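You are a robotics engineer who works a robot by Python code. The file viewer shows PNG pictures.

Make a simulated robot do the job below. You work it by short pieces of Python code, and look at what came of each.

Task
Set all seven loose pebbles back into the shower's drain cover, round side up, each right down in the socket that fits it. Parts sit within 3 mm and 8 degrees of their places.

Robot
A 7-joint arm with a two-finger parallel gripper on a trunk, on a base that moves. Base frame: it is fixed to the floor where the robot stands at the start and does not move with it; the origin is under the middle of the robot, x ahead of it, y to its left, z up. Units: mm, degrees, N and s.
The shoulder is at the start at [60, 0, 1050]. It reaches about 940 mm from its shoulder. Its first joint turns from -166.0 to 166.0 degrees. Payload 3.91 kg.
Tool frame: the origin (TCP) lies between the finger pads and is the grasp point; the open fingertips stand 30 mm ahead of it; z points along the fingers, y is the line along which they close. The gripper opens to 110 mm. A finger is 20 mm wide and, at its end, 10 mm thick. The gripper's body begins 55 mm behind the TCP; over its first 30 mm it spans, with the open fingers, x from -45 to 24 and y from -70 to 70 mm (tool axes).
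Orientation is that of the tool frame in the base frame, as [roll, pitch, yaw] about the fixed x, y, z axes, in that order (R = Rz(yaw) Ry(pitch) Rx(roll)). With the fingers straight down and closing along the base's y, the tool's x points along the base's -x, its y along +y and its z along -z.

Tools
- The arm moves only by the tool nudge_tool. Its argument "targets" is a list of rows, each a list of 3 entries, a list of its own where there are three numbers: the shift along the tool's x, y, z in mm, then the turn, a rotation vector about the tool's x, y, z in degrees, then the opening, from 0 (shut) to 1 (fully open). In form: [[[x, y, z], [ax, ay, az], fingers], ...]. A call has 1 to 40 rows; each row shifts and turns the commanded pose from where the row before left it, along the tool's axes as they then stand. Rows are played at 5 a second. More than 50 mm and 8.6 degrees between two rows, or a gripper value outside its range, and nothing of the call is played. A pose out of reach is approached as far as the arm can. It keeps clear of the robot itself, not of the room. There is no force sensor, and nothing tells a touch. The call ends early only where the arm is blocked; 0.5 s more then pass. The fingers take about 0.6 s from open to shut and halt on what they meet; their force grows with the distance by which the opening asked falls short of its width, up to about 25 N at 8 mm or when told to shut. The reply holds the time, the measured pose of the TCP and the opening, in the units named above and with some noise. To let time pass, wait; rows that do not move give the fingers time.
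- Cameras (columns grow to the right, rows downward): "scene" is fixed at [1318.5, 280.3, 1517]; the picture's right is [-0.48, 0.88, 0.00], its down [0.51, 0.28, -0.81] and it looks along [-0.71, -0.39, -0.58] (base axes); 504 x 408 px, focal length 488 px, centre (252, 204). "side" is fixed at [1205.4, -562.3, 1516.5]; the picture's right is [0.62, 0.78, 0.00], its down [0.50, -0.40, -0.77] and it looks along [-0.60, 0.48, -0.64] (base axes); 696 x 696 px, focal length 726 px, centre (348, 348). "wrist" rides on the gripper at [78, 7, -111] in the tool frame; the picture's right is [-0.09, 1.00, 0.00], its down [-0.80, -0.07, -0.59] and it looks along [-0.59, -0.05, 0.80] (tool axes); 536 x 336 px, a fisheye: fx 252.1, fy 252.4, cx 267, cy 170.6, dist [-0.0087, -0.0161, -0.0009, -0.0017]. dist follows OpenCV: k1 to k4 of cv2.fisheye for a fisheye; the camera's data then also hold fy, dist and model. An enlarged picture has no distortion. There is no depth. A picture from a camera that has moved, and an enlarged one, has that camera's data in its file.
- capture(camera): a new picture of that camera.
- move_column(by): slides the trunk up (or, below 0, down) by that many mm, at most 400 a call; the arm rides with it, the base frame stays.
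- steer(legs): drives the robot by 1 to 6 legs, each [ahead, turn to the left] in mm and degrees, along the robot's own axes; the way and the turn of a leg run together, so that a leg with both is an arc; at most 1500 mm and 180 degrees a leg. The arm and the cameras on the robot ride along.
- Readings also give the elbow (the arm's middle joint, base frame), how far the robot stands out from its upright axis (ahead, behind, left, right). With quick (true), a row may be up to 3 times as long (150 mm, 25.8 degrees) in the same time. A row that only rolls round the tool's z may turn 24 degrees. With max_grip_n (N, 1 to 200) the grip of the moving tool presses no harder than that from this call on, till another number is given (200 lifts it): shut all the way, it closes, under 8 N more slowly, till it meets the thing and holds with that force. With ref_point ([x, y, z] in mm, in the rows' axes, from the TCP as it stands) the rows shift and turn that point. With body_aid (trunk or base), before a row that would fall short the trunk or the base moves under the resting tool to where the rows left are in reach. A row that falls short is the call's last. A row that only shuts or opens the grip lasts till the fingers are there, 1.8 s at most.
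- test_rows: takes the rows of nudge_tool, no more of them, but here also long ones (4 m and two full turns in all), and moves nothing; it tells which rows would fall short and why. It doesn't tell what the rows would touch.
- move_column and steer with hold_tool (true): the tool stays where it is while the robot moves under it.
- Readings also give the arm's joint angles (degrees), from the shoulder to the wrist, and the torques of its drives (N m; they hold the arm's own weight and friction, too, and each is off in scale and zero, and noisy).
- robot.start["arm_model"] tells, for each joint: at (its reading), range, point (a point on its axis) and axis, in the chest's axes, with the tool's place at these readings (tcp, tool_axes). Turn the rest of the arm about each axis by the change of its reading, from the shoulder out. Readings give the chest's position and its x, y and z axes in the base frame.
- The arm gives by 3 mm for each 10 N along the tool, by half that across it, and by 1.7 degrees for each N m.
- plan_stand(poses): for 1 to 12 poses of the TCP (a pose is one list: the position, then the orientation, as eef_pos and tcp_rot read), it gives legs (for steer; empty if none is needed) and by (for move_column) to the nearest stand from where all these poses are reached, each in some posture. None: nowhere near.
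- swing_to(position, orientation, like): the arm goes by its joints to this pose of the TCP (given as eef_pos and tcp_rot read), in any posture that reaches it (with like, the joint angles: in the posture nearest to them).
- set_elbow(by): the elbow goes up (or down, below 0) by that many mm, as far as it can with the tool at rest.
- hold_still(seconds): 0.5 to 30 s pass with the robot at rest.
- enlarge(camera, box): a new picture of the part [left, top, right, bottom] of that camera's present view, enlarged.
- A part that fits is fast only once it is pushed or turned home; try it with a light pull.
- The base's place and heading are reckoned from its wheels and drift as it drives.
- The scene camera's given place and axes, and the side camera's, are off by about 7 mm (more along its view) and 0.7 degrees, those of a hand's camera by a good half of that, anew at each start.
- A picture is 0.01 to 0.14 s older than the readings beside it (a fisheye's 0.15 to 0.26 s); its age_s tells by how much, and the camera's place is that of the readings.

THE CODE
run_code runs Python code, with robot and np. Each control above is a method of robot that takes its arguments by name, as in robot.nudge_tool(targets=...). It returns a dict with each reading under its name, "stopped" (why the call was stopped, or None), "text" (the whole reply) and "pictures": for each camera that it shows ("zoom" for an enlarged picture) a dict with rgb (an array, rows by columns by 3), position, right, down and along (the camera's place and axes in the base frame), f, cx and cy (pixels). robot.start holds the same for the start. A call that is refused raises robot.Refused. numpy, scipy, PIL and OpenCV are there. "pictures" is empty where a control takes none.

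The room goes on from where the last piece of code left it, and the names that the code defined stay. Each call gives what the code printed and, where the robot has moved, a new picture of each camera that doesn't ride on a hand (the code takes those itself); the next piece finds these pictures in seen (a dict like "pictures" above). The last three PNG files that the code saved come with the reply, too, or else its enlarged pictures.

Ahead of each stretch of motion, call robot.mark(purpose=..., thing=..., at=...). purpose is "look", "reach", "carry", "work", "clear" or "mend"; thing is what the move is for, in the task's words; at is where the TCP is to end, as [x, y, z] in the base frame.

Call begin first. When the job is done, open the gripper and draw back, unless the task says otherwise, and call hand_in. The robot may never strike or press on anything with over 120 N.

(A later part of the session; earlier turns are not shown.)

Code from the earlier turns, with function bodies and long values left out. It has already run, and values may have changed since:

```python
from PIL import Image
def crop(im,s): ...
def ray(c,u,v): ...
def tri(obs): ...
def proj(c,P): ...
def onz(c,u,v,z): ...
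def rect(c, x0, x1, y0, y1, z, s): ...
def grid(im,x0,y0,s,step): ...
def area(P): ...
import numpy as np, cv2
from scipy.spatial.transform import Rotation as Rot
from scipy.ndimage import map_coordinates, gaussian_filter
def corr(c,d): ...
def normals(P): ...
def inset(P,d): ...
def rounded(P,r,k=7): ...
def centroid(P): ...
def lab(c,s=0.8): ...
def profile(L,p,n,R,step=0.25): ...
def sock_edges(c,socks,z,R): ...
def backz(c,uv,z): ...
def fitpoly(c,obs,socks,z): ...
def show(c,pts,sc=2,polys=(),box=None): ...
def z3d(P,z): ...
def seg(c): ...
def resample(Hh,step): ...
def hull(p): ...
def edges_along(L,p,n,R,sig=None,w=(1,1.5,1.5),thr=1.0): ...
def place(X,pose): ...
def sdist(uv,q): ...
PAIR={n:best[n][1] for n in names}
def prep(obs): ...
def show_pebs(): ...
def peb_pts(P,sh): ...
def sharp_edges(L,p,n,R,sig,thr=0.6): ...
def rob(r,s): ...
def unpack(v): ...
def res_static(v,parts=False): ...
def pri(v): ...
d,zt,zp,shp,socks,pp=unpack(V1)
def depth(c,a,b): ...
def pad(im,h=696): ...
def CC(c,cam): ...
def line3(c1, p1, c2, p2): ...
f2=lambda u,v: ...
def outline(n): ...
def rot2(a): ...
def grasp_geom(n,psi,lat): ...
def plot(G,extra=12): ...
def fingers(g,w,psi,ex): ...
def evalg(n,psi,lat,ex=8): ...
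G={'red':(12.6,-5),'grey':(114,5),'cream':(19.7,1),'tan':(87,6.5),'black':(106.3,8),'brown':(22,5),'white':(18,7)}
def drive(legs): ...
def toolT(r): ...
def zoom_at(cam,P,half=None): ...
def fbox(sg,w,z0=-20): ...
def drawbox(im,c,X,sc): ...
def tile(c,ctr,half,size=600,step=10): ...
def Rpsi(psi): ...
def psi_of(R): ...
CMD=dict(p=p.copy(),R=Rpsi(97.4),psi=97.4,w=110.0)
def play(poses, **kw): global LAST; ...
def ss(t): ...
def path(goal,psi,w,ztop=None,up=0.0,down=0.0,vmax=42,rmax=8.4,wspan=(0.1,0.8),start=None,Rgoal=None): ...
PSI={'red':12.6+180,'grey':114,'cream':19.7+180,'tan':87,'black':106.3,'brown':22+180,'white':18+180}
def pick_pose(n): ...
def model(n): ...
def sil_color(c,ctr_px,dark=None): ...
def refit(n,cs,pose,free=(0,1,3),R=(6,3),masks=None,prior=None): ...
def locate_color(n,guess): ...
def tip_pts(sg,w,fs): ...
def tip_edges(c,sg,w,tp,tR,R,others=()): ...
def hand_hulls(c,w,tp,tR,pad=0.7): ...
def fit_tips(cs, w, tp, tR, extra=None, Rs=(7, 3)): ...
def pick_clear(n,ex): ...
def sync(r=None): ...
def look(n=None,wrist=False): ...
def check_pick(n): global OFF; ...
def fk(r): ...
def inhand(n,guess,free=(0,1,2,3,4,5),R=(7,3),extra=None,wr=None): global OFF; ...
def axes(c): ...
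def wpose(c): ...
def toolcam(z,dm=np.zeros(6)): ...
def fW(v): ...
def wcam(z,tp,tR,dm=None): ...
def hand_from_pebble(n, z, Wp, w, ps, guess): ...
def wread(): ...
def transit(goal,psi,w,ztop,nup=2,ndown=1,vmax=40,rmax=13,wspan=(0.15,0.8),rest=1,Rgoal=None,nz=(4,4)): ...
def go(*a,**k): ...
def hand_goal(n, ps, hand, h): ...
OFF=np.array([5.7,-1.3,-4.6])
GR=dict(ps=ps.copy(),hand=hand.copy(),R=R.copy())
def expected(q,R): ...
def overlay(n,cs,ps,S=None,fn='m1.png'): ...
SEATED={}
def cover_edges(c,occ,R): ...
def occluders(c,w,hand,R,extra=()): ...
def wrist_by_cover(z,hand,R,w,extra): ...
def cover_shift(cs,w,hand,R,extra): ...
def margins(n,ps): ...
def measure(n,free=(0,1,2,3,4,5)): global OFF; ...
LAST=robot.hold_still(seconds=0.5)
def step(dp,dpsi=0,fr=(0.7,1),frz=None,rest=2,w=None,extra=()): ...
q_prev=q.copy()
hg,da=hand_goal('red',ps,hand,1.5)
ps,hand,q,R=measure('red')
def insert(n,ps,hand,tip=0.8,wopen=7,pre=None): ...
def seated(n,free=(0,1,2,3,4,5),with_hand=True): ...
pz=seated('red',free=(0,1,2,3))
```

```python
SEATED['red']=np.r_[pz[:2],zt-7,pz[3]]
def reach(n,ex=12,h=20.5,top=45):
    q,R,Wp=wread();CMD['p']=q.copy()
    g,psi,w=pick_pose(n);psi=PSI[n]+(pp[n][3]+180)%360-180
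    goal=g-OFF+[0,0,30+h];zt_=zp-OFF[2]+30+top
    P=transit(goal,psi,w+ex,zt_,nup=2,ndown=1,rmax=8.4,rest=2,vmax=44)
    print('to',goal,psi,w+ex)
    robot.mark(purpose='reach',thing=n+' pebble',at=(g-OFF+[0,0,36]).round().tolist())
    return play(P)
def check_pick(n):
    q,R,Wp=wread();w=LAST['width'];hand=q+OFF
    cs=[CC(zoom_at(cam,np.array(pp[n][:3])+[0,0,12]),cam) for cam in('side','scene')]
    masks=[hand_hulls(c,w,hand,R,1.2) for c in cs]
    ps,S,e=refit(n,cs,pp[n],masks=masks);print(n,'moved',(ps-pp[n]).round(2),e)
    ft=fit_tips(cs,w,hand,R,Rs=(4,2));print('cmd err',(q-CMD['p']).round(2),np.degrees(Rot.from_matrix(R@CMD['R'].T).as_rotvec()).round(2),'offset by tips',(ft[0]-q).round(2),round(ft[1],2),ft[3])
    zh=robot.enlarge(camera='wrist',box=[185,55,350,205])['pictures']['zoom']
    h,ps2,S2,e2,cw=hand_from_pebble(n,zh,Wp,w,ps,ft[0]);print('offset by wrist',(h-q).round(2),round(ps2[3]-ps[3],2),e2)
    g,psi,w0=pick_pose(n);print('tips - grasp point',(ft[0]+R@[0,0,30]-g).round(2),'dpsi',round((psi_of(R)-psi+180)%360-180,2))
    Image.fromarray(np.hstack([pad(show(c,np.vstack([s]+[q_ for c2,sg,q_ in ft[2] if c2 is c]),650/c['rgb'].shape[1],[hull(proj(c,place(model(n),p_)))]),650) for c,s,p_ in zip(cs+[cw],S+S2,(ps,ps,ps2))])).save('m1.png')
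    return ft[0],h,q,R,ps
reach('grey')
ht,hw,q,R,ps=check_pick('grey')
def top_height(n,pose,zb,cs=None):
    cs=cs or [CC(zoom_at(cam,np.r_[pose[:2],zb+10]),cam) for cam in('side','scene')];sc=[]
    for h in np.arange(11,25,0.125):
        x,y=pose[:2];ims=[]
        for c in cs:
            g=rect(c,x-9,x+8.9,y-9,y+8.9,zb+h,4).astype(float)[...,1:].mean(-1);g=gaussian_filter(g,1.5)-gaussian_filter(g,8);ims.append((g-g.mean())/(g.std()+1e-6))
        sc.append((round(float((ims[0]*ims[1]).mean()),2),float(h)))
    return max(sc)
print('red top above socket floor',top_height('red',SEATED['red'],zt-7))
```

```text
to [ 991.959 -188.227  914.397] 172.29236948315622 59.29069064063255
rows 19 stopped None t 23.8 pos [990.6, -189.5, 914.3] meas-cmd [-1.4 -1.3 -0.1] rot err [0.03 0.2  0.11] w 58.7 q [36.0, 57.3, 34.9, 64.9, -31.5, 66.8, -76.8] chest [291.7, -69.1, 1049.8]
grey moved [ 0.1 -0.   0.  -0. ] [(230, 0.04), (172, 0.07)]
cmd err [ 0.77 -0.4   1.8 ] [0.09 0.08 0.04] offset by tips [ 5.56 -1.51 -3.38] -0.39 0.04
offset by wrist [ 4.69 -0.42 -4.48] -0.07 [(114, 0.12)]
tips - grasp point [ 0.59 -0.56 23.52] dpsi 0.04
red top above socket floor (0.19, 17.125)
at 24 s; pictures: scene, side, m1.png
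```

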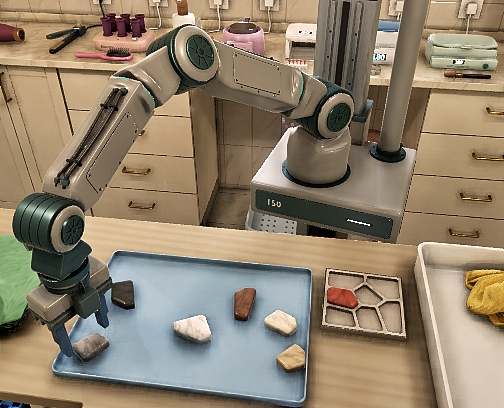

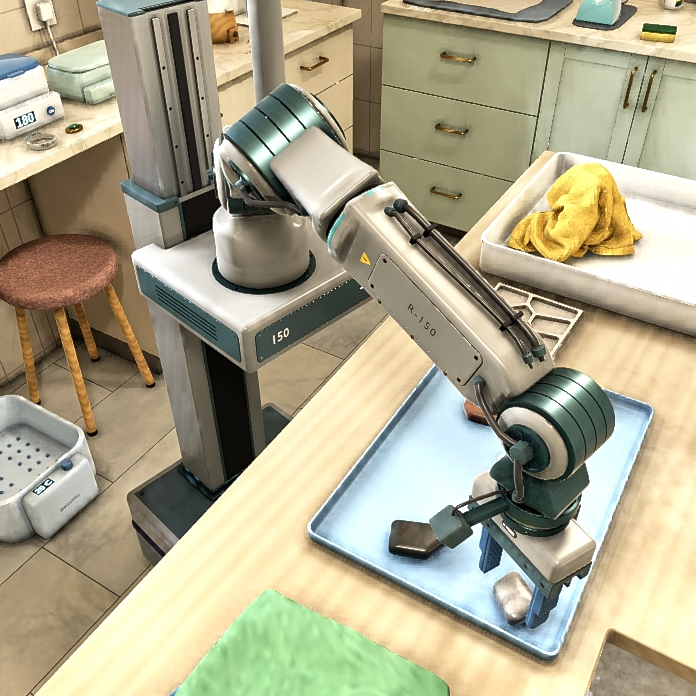

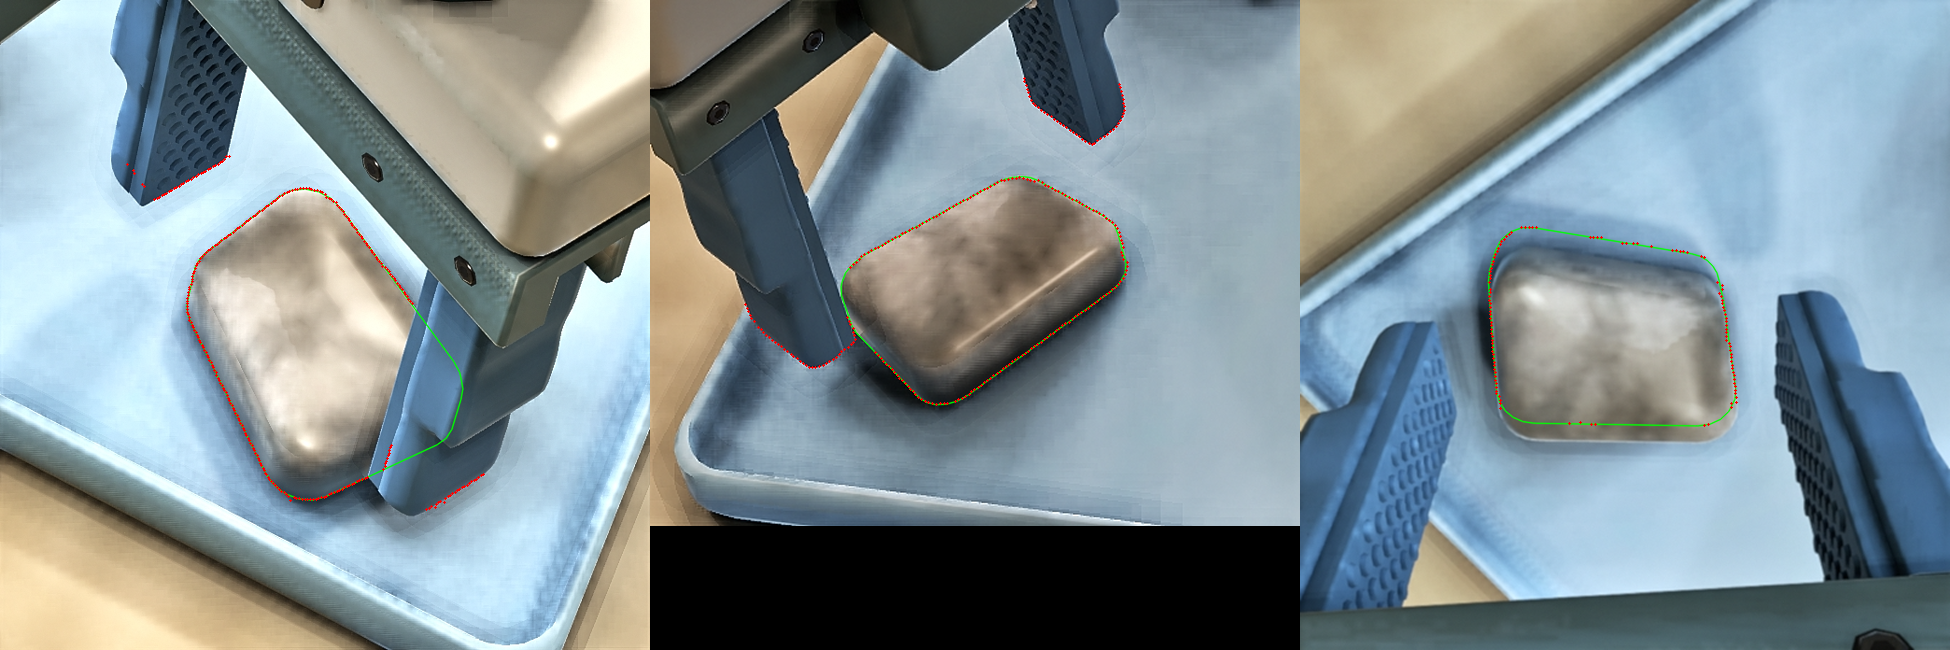

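```python
def grasp(n,g_h=6.3,force=12,corr_xy=(0,0),dz=None):
    g,psi,w=pick_pose(n);goal=g-OFF+[0,0,30+g_h]
    dp=np.r_[corr_xy,goal[2]-CMD['p'][2] if dz is None else dz]
    play(step(dp,0,fr=(0.6,1,1,1),frz=(0.2,0.6,0.9,1),rest=2))
    q,R,Wp=wread();err=q-goal;print('at grasp height, error',err.round(2))
    P=[]
    if abs(err[2])>0.7:P=step([0,0,-err[2]],fr=(1,),rest=0)
    last=P[-1] if P else (CMD['p'].copy(),CMD['R'],0)
    play(P+[(last[0],last[1],0)],max_grip_n=force)
def check_grasp(n):
    q,R,Wp=wread();w=LAST['width'];hand=q+OFF
    cs=[CC(zoom_at(cam,np.array(pp[n][:3])+[0,0,12]),cam) for cam in('side','scene')]
    masks=[hand_hulls(c,w,hand,R,1.0) for c in cs]
    ps,S,e=refit(n,cs,pp[n],free=(0,1,2,3),masks=masks,R=(8,4,2));print(n,'moved',(ps-pp[n]).round(2),e,'w',w,'planned',round(pick_pose(n)[2],1))
    zh=robot.enlarge(camera='wrist',box=[185,55,350,205])['pictures']['zoom']
    h,ps2,S2,e2,cw=hand_from_pebble(n,zh,Wp,w,ps,hand);print('offset by wrist',(h-q).round(2),round(ps2[3]-ps[3],2),e2,'tip height',round(h[2]-30-ps[2],2),'by reading',round(hand[2]-30-ps[2],2))
    Image.fromarray(np.hstack([pad(show(c,s,650/c['rgb'].shape[1],[hull(proj(c,place(model(n),p_)))]),650) for c,s,p_ in zip(cs+[cw],S+S2,(ps,ps,ps2))])).save('m1.png')
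    GR.update(ps=ps.copy(),hand=h.copy(),R=R.copy(),q=q.copy())
    return ps,h,q,R
grasp('grey')
ps,hand,q,R=check_grasp('grey')
```

```text
rows 6 stopped None t 25.1 pos [991.6, -189.5, 901.0] meas-cmd [-0.4 -1.3  0.8] rot err [0.03 0.2  0.11] w 58.7 q [35.8, 58.2, 34.4, 65.3, -31.9, 65.4, -76.6] chest [291.8, -69.1, 1049.8]
at grasp height, error [-0.88 -1.35  1.77]
rows 2 stopped None t 26.5 pos [990.4, -190.1, 899.8] meas-cmd [-1.6 -1.9  1.4] rot err [0.04 0.3  0.11] w 46.3 q [35.8, 58.3, 34.3, 65.5, -31.9, 65.3, -76.6] chest [291.7, -69.0, 1049.8]
grey moved [-0.5   0.09  0.04  0.1 ] [(106, 0.04), (125, 0.07)] w 46.3 planned 47.3
offset by wrist [ 4.9  -2.15 -6.3 ] -0.5 [(153, 0.09)] tip height 4.67 by reading 6.37
at 27 s; pictures: scene, side, m1.png
```

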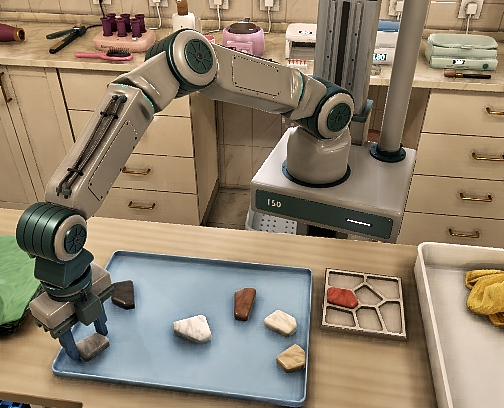

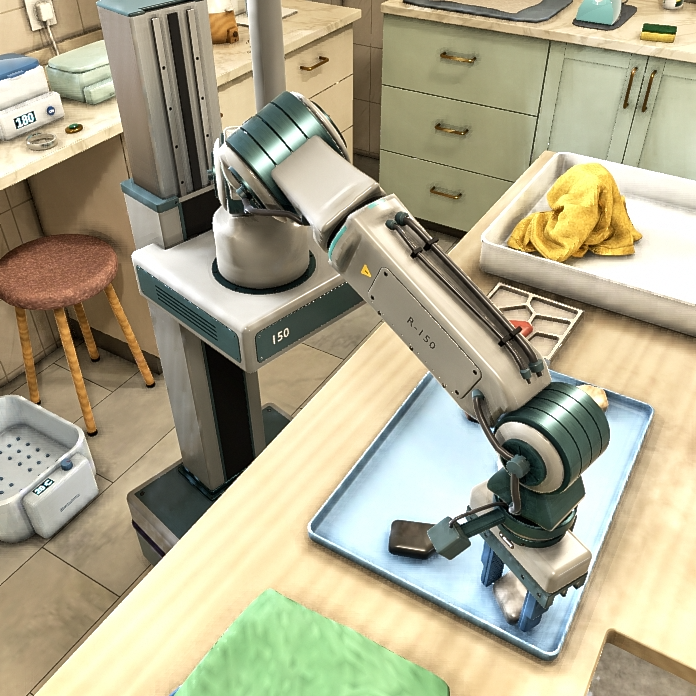

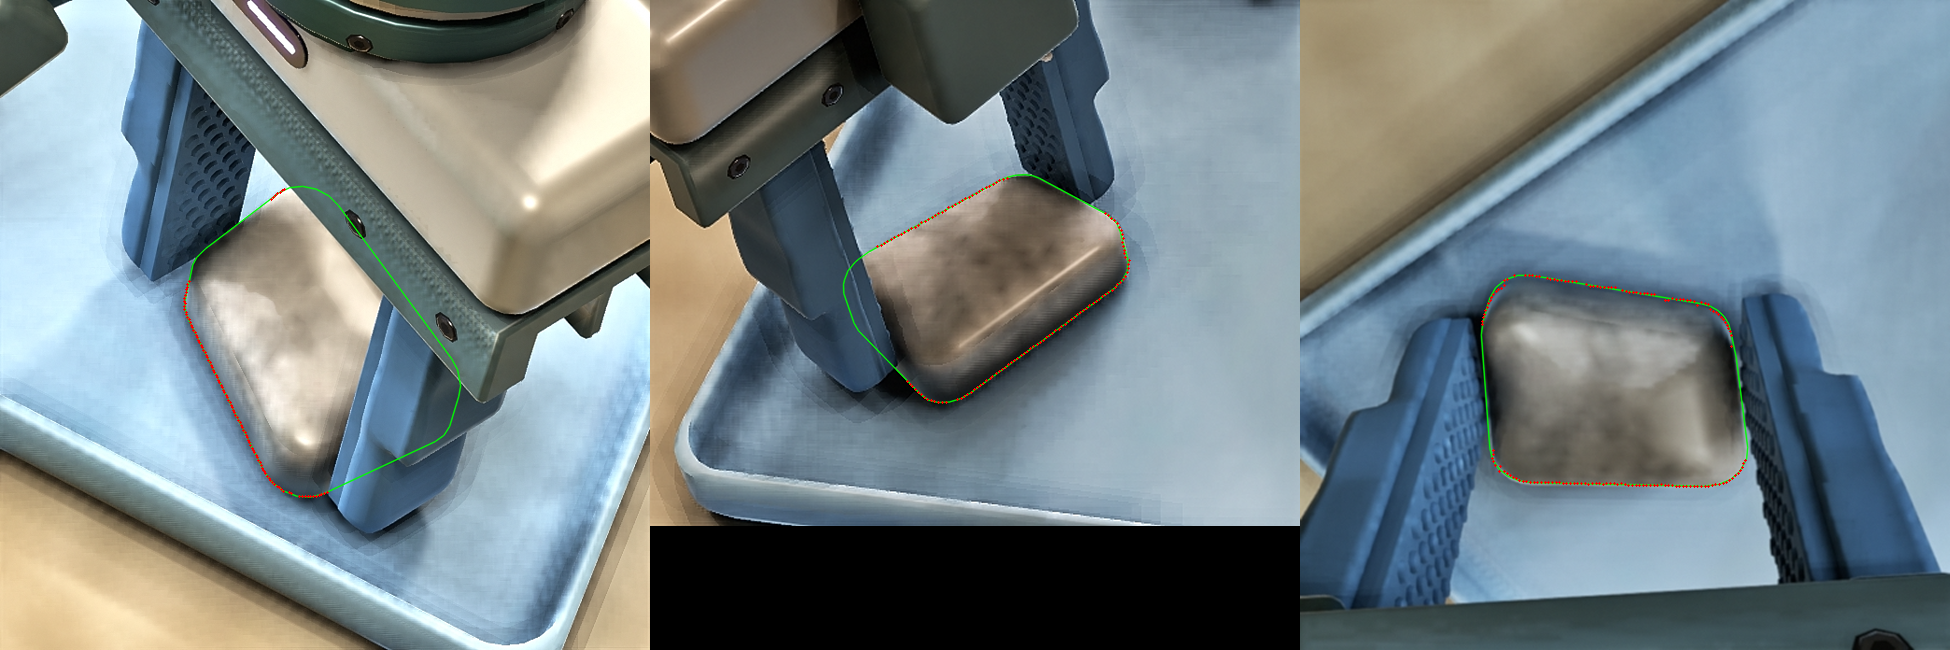

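```python
def transit(goal,psi,w,ztop,nup=2,ndown=1,vmax=44,rmax=8.45,wspan=(0.15,0.8),rest=1,Rgoal=None,nz=(4,5)):
    p0,psi0,w0,R0=CMD['p'],CMD['psi'],CMD['w'],CMD['R'];goal=np.array(goal,float)
    T0=Rot.from_matrix(R0@Rpsi(psi0).T).as_rotvec();T1=np.zeros(3) if Rgoal is None else Rot.from_matrix(Rgoal@Rpsi(psi).T).as_rotvec()
    def trap(u,a=0.18):
        u=np.clip(u,0,1);v=1/(1-a)
        return v*u*u/(2*a) if u<a else (1-v*(1-u)**2/(2*a) if u>1-a else v*(u-a/2))
    for N in range(max(nz[0]+nz[1]-1,nup+ndown+2),40-rest):
        P=[]
        for i in range(N+1):
            u=np.clip((i-nup)/(N-nup-ndown),0,1);s=ss(u);sr=trap(u);q=p0+(goal-p0)*s
            q[2]=p0[2]+(ztop-p0[2])*ss(i/nz[0])+(goal[2]-ztop)*ss((i-(N-nz[1]))/nz[1])
            P.append((q,Rot.from_rotvec(T0+(T1-T0)*sr).as_matrix()@Rpsi(psi0+(psi-psi0)*sr),w0+(w-w0)*np.clip((u-wspan[0])/(wspan[1]-wspan[0]),0,1)))
        if all(np.linalg.norm(P[i+1][0]-P[i][0])<=vmax and np.degrees(Rot.from_matrix(P[i][1].T@P[i+1][1]).magnitude())<=rmax for i in range(N)):return P[1:]+[P[-1]]*rest
def carry(n,h=4.5,**k):
    ps,hand=GR['ps'],GR['hand'];CMD['p']=GR['q'].copy()
    hg,da=hand_goal(n,ps,hand,h);print(hg,da,CMD['psi']+da)
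    robot.mark(purpose='carry',thing=n+' pebble',at=(hg-OFF-[0,0,h+5]).round().tolist())
    return play(transit(hg-OFF,CMD['psi']+da,0,CMD['p'][2]+42,nup=2,ndown=2,rest=3,vmax=42,**k))
OFF=np.array([5.9,-1.6,-4.4])
carry('grey')
ps,hand,q,R=measure('grey')
```

```text
[746.767 144.582 907.867] -58.39131969359016 113.90104978956606
rows 22 stopped None t 31.0 pos [740.1, 143.1, 910.1] meas-cmd [-0.8 -3.1 -2.2] rot err [ 0.04 -0.09 -0.  ] w 46.3 q [0.9, 28.4, 26.0, 117.6, -19.7, 38.2, 21.4] chest [291.7, -68.9, 1049.8]
cmd err [-0.65 -1.75 -2.09] [ 0.04 -0.05 -0.02] | hand by cover [ 0.62  1.18 -0.5  -0.01] 121 0.06 | cover shift [array([0.09, 0.08]), array([0.03, 0.07])]
expected [ 0.03 -0.65  1.92] -0.16 | fitted [ 0.63 -0.3   1.04] [-0.3  -0.62  2.02] [(85, 0.08), (97, 0.22), (154, 0.05)] 
margins [0.39 1.56 1.52 0.47] tips above cover 6.59 w 46.3
at 31 s; pictures: scene, side, m1.png, w.png
```

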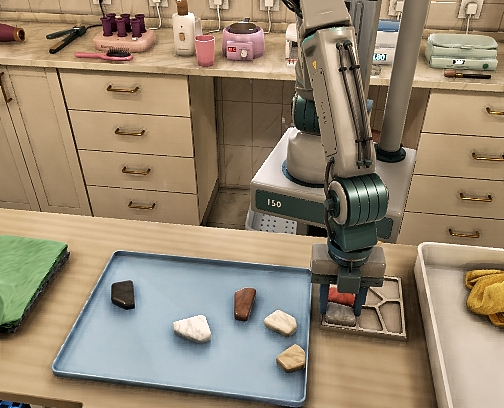

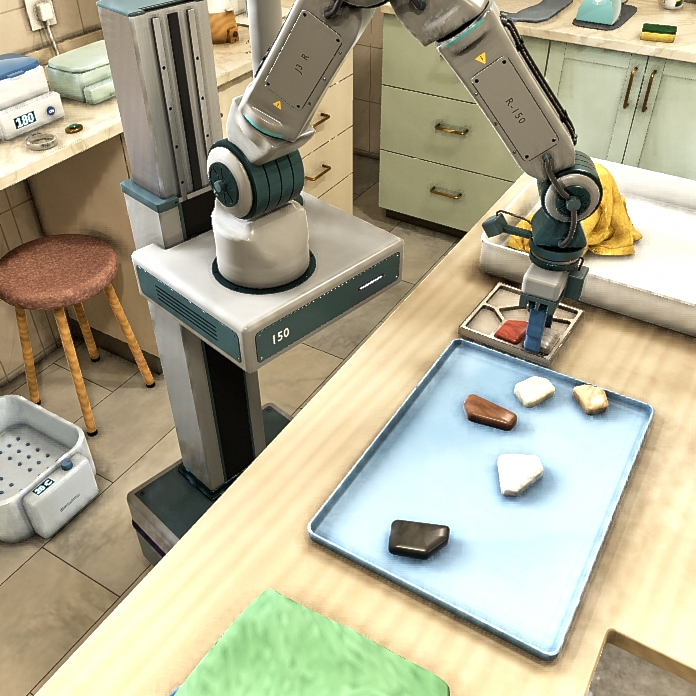

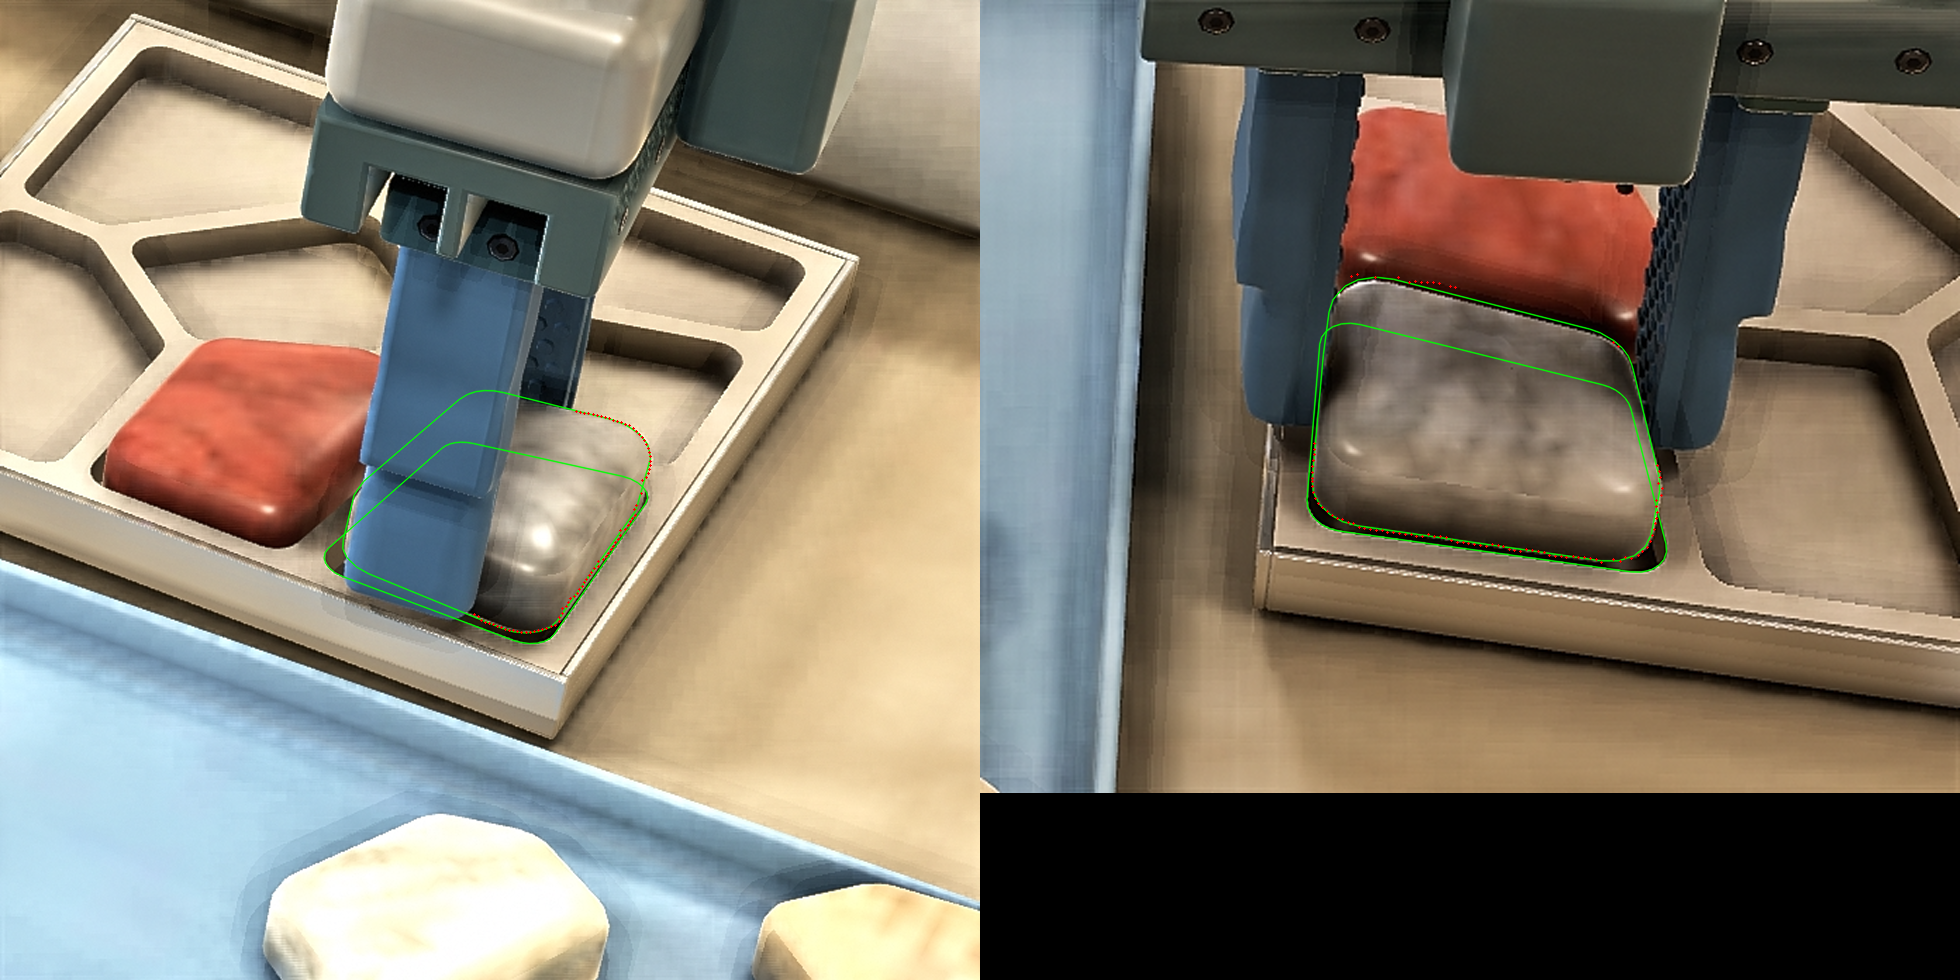

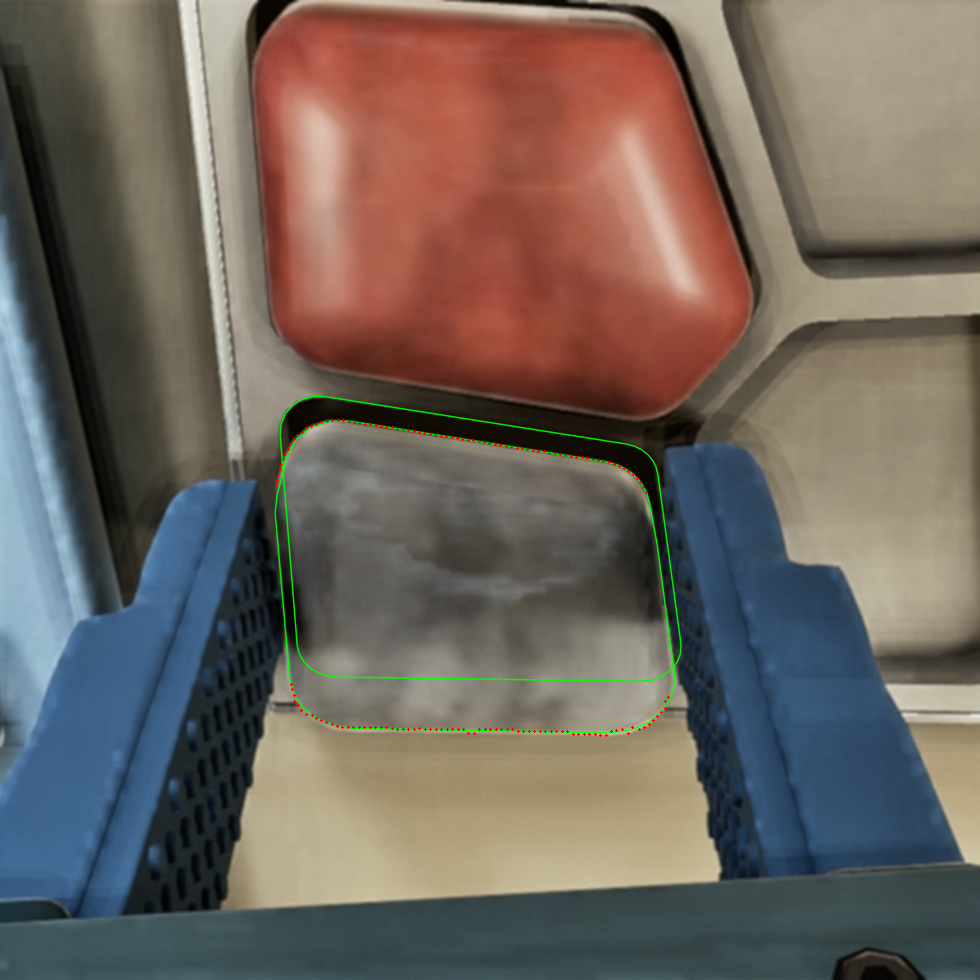

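```python
insert('grey',ps,hand,tip=0.8,wopen=5)
pz=seated('grey',free=(0,1,2,3))
print('red top above socket floor',top_height('red',SEATED['red'],zt-7))
```

```text
insert by [-0.617  0.268 -5.787] 0.3
rows 9 stopped None t 33.1 pos [739.1, 144.9, 905.0] meas-cmd [-1.1 -1.5 -1.5] rot err [-0.14 -0.17  0.2 ] w 50.9 q [0.4, 29.0, 25.6, 117.8, -20.3, 37.4, 21.6] chest [291.7, -68.9, 1049.8]
hand by cover [ 0.39  0.67 -0.46 -0.15] 89 0.05 tips above cover 0.62
grey off its place by [0.62 1.37 1.12 0.12 0.   0.  ] [(31, 0.3), (77, 0.07), (108, 0.08)]
red top above socket floor (0.16, 19.625)
at 33 s; pictures: scene, side, m1.png, w.png
```

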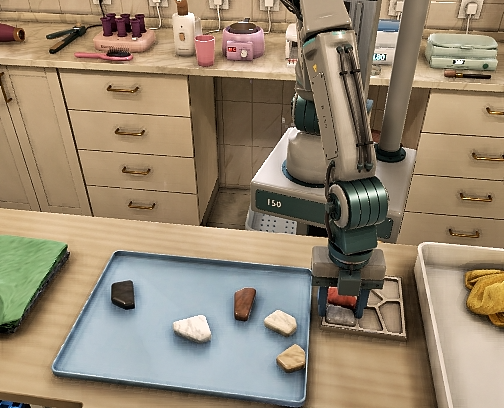

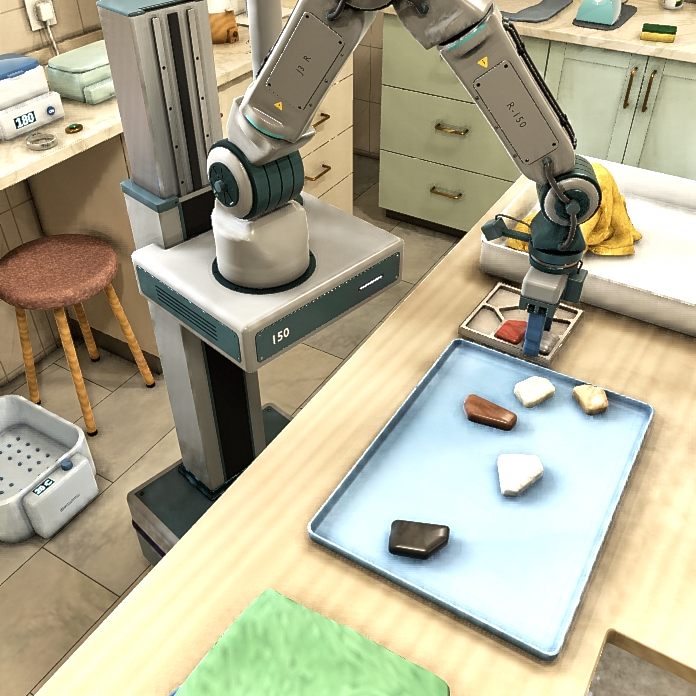

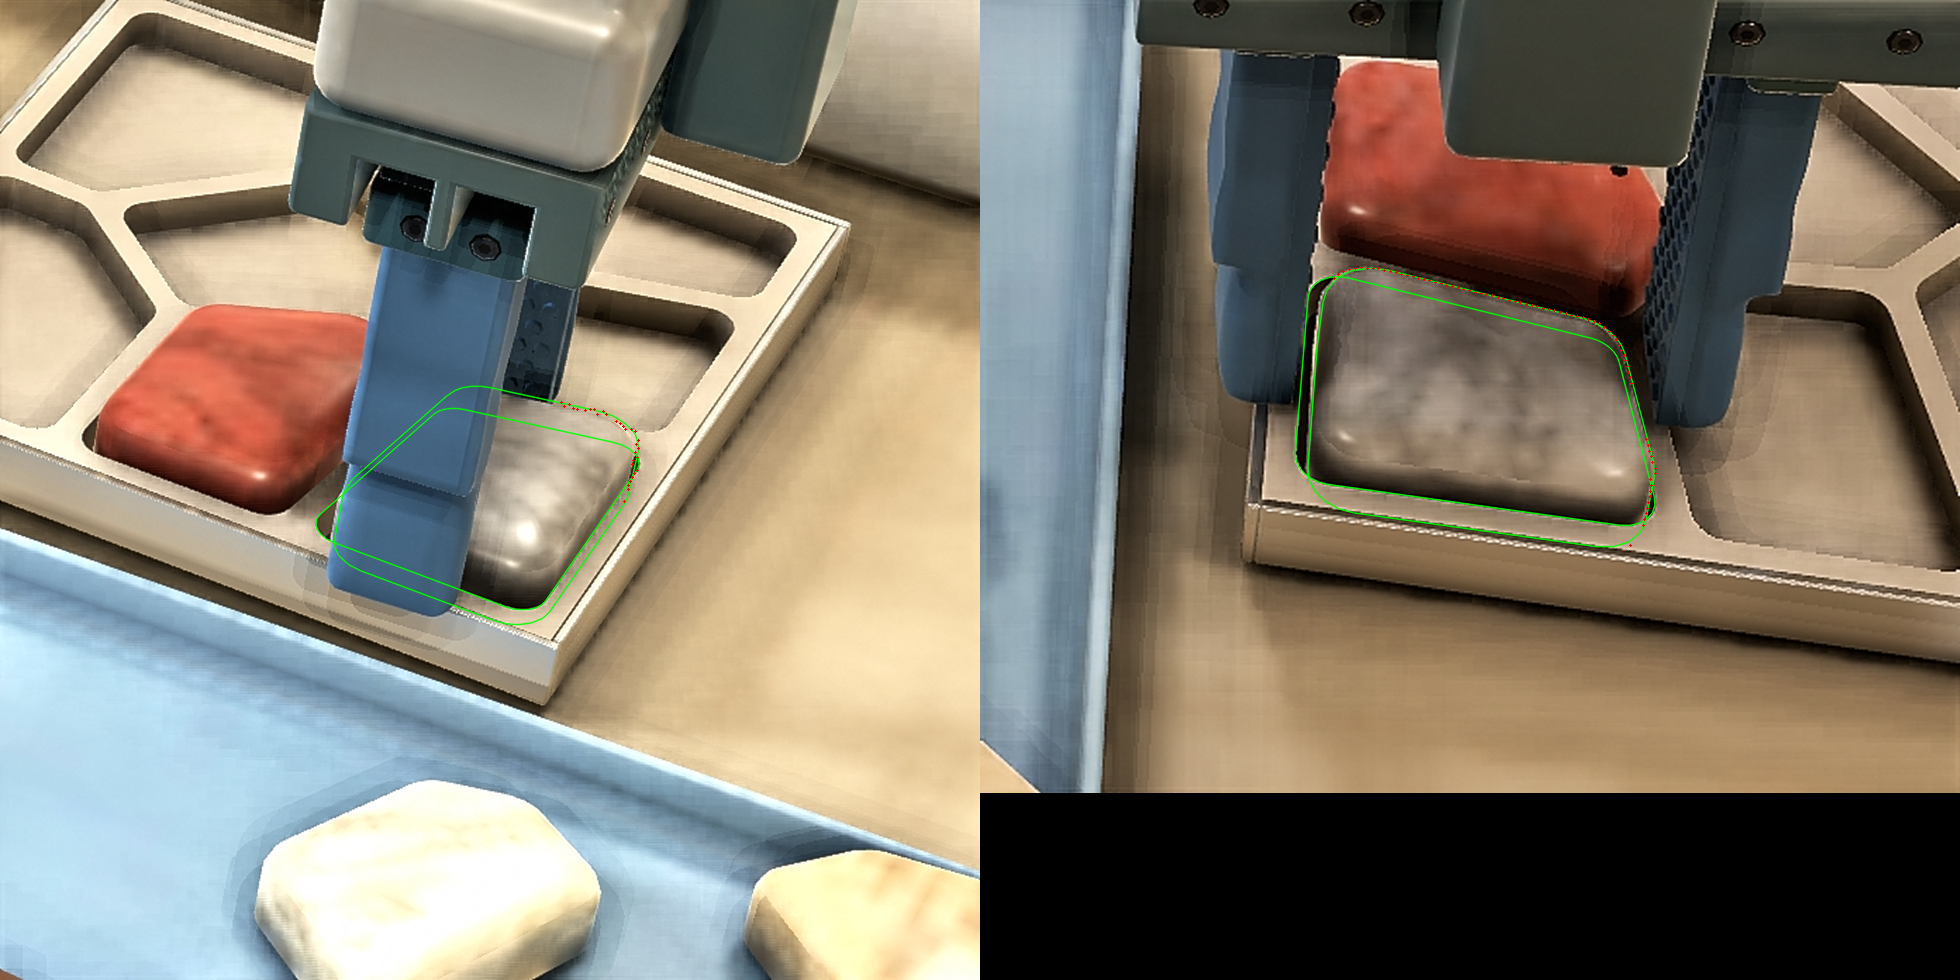

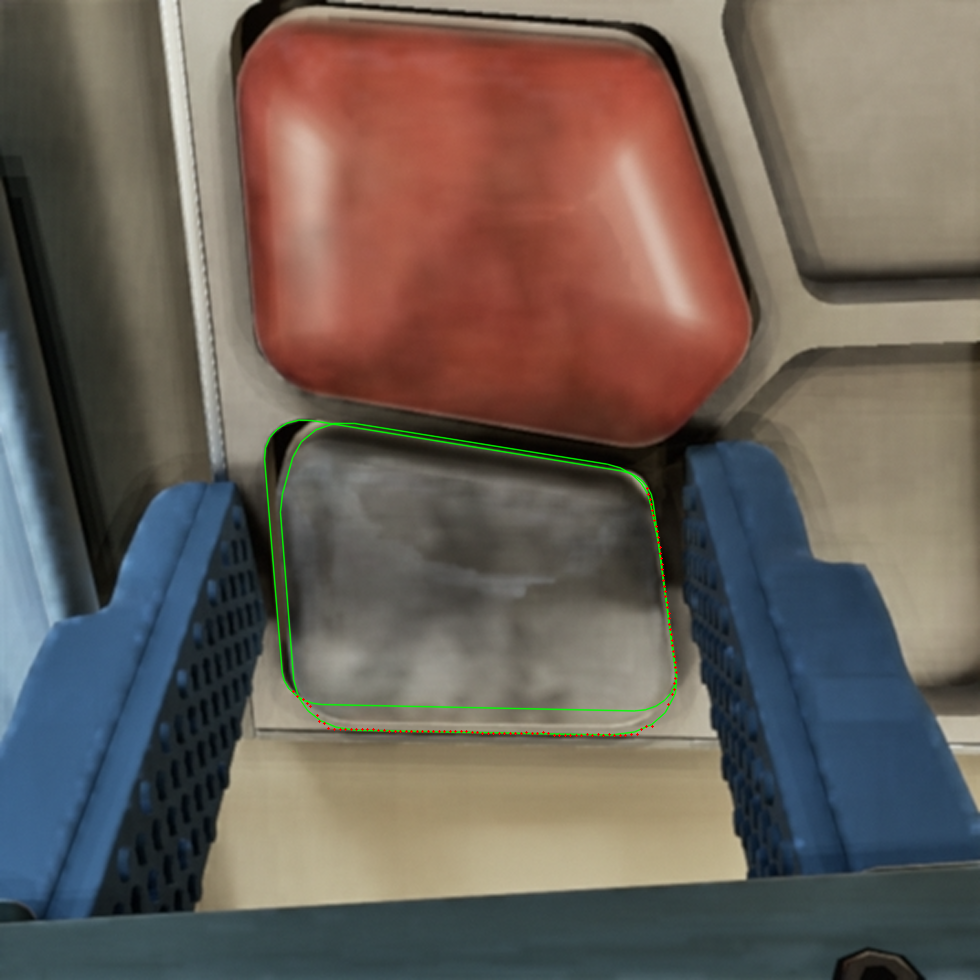

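```python
SEATED['grey']=np.r_[centroid(socks['S5']),zt-7,0]
def reach(n,ex=12,h=20.5,top=45):
    q,R,Wp=wread();CMD['p']=q.copy()
    g,psi,w=pick_pose(n);psi=PSI[n]+(pp[n][3]+180)%360-180
    goal=g-OFF+[0,0,30+h];zt_=zp-OFF[2]+30+top
    P=transit(goal,psi,w+ex,zt_,nup=2,ndown=1,rest=3,vmax=42)
    print('to',goal,psi,w+ex)
    robot.mark(purpose='reach',thing=n+' pebble',at=(g-OFF+[0,0,36]).round().tolist())
    return play(P)
print(pick_clear('cream',10),evalg('cream',*G['cream'],10))
reach('cream',ex=10)
ht,hw,q,R,ps=check_pick('cream')
def check_all():
    cs=[CC(zoom_at('side',np.array([697,171,zt+3]),62),'side'),CC(zoom_at('scene',np.array([697,171,zt+3]),48),'scene')]
    for n in SEATED:print(n,'top above socket floor',top_height(n,SEATED[n],zt-7,cs))
    ims=[pad(show(c,[],980/c['rgb'].shape[1],[hull(proj(c,place(model(n)[model(n)[:,2]>5],p_))) for n,p_ in SEATED.items()]),980) for c in cs]
    Image.fromarray(np.hstack(ims)).save('c1.png');return cs
cs=check_all()
```

```text
{'tan': 9.1, 'brown': 18.8} {'w': 49.0, 'ct': (6.1, 10.9), 'fa': 7, 'off': 8.6, 'rim': 7.4, 'nb': {}}
to [805.935  67.354 914.197] 71.46984662572538 58.995670408184594
rows 13 stopped None t 35.8 pos [807.4, 68.6, 914.2] meas-cmd [1.5 1.2 0. ] rot err [0.06 0.19 0.13] w 59.0 q [4.3, 30.2, 16.0, 110.6, -12.0, 41.0, 44.6] chest [291.7, -68.9, 1049.8]
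cream moved [ 0.06  0.05  0.   -0.15] [(171, 0.06), (135, 0.07)]
cmd err [1.57 1.12 0.62] [-0.01  0.23 -0.01] offset by tips [ 5.88 -1.15 -5.32] -0.25 0.06
offset by wrist [ 5.94 -1.09 -5.82] 0.13 [(225, 0.06)]
tips - grasp point [ 1.42  1.57 20.19] dpsi -0.01
red top above socket floor (0.27, 15.375)
grey top above socket floor (0.12, 22.75)
at 36 s; pictures: scene, side, m1.png, c1.png
```

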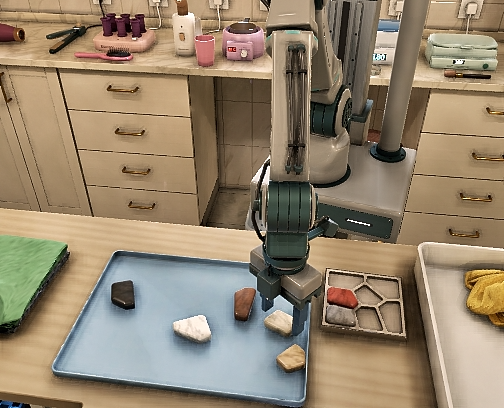

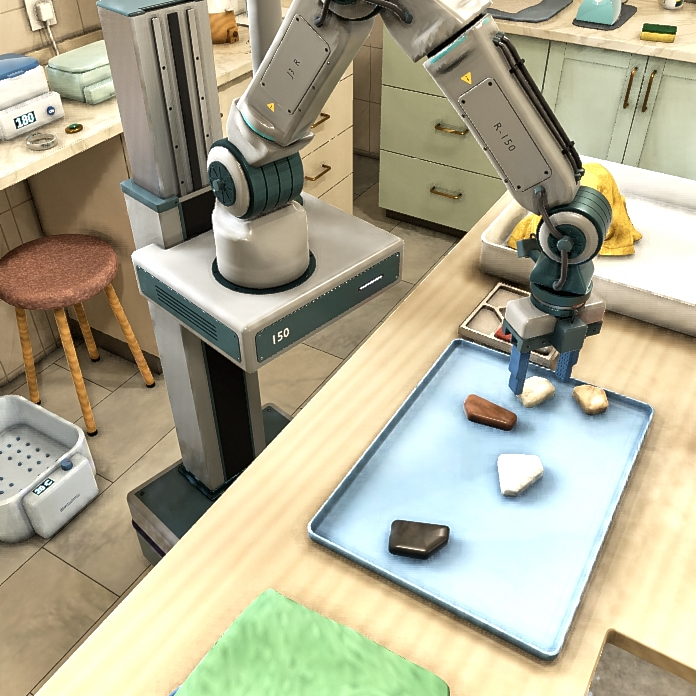

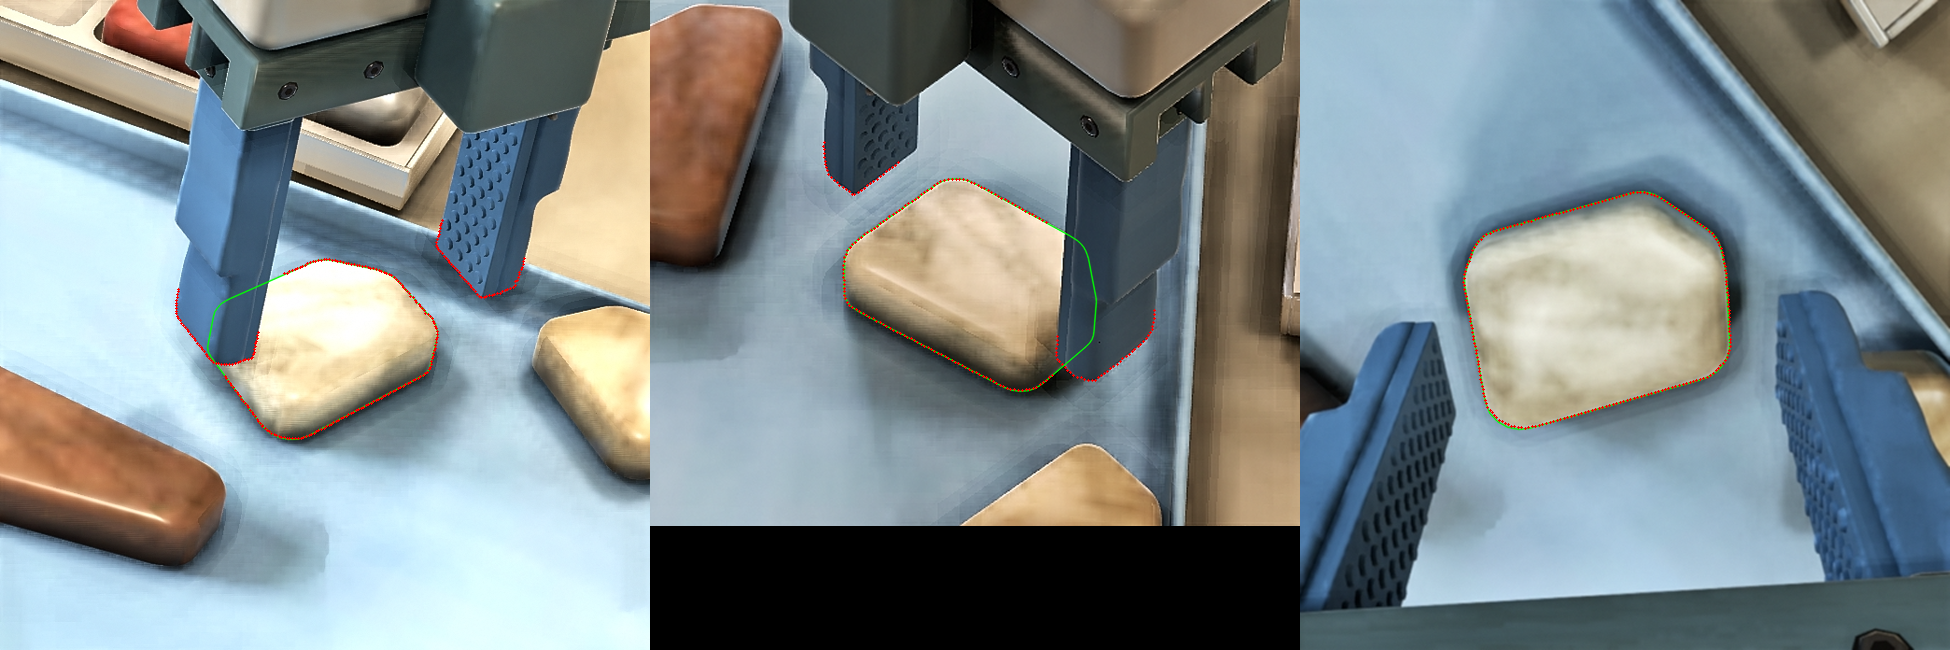

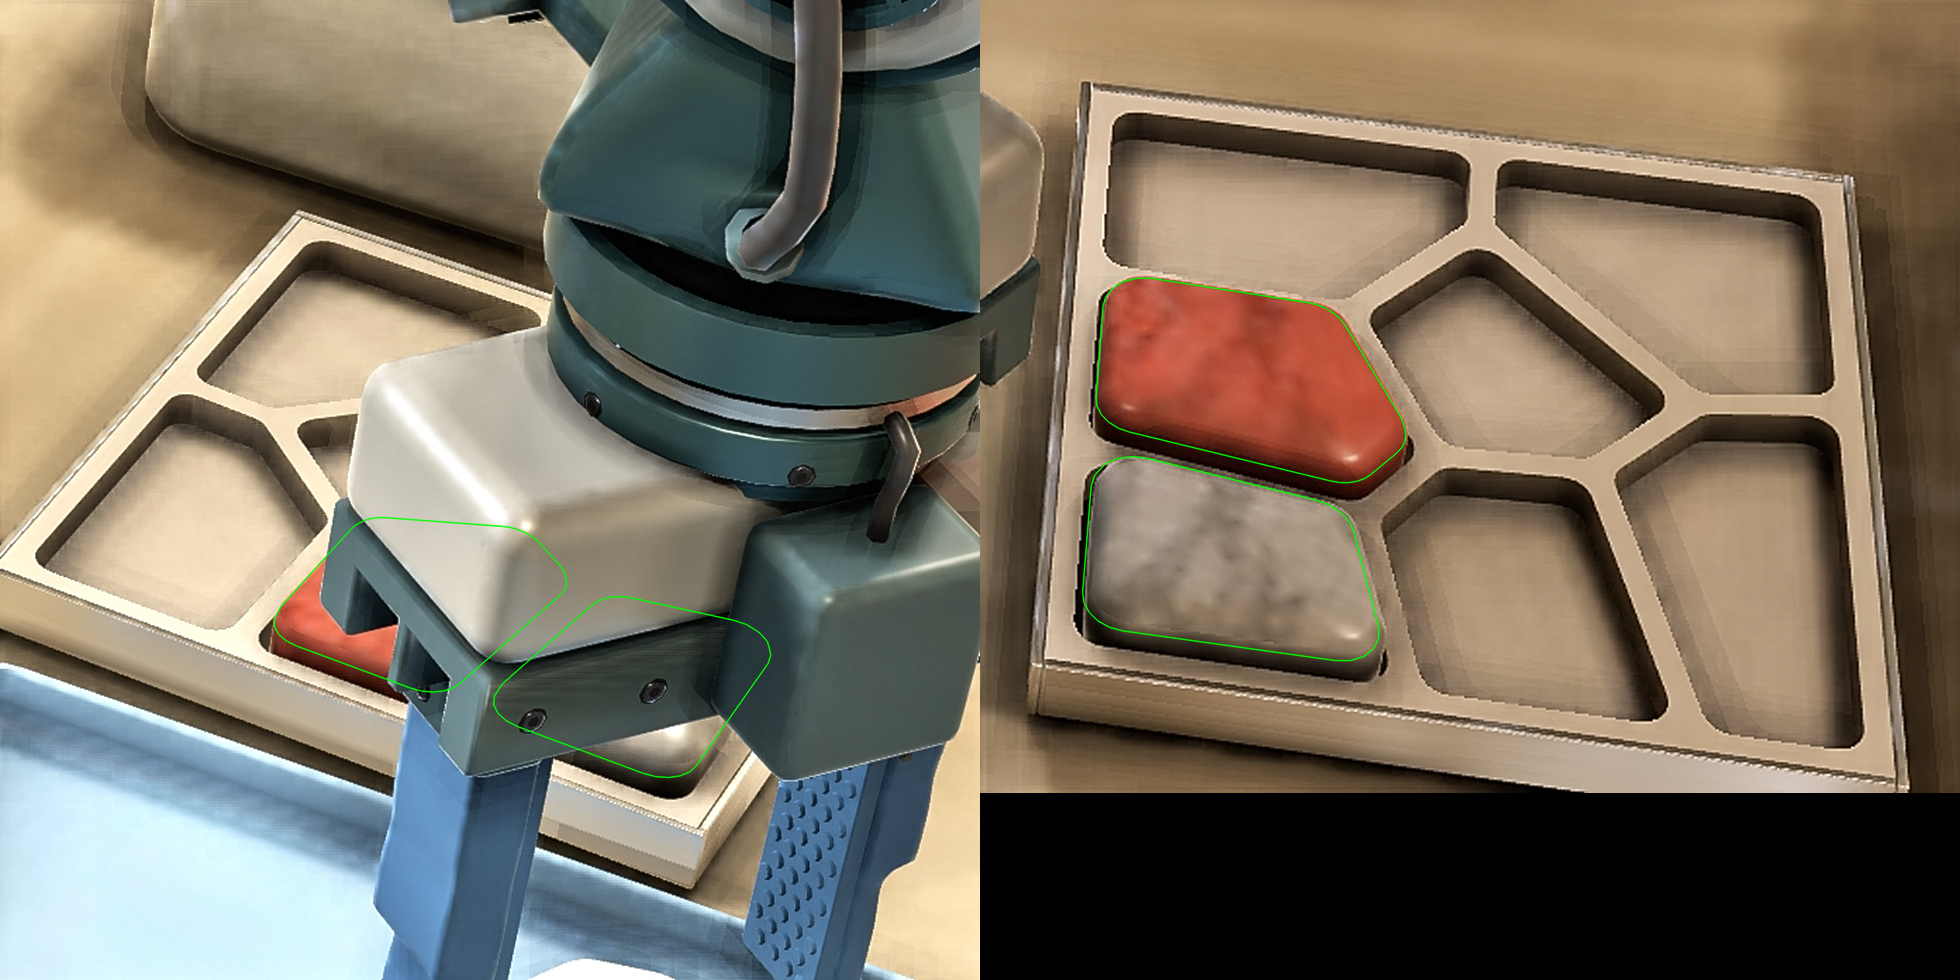

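```python
def grasp(n,hand,R,g_h=6.3,force=12):
    g,psi,w=pick_pose(n);dp=g+[0,0,g_h]-(hand+R@[0,0,30]);dpsi=(psi-psi_of(R)+180)%360-180
    P=step(dp,dpsi,fr=(0.7,1,1,1),frz=(0.15,0.55,0.9,1),rest=2)
    return play(P+[(P[-1][0],P[-1][1],0)],max_grip_n=force)
OFF=(ht+hw)/2-q
grasp('cream',(ht+hw)/2,R)
ps,hand,q,R=check_grasp('cream')
```

```text
rows 7 stopped None t 38.1 pos [803.9, 67.4, 900.3] meas-cmd [-0.6  1.6 -0.3] rot err [-0.06  0.13 -0.08] w 48.8 q [3.9, 31.4, 15.3, 111.5, -12.5, 38.9, 45.0] chest [291.7, -68.9, 1049.8]
cream moved [ 0.11 -0.11  0.19 -0.2 ] [(121, 0.06), (95, 0.07)] w 48.8 planned 49.0
offset by wrist [ 8.17 -1.78 -9.89] -0.11 [(136, 0.08)] tip height 0.89 by reading 5.21
at 38 s; pictures: scene, side, m1.png
```

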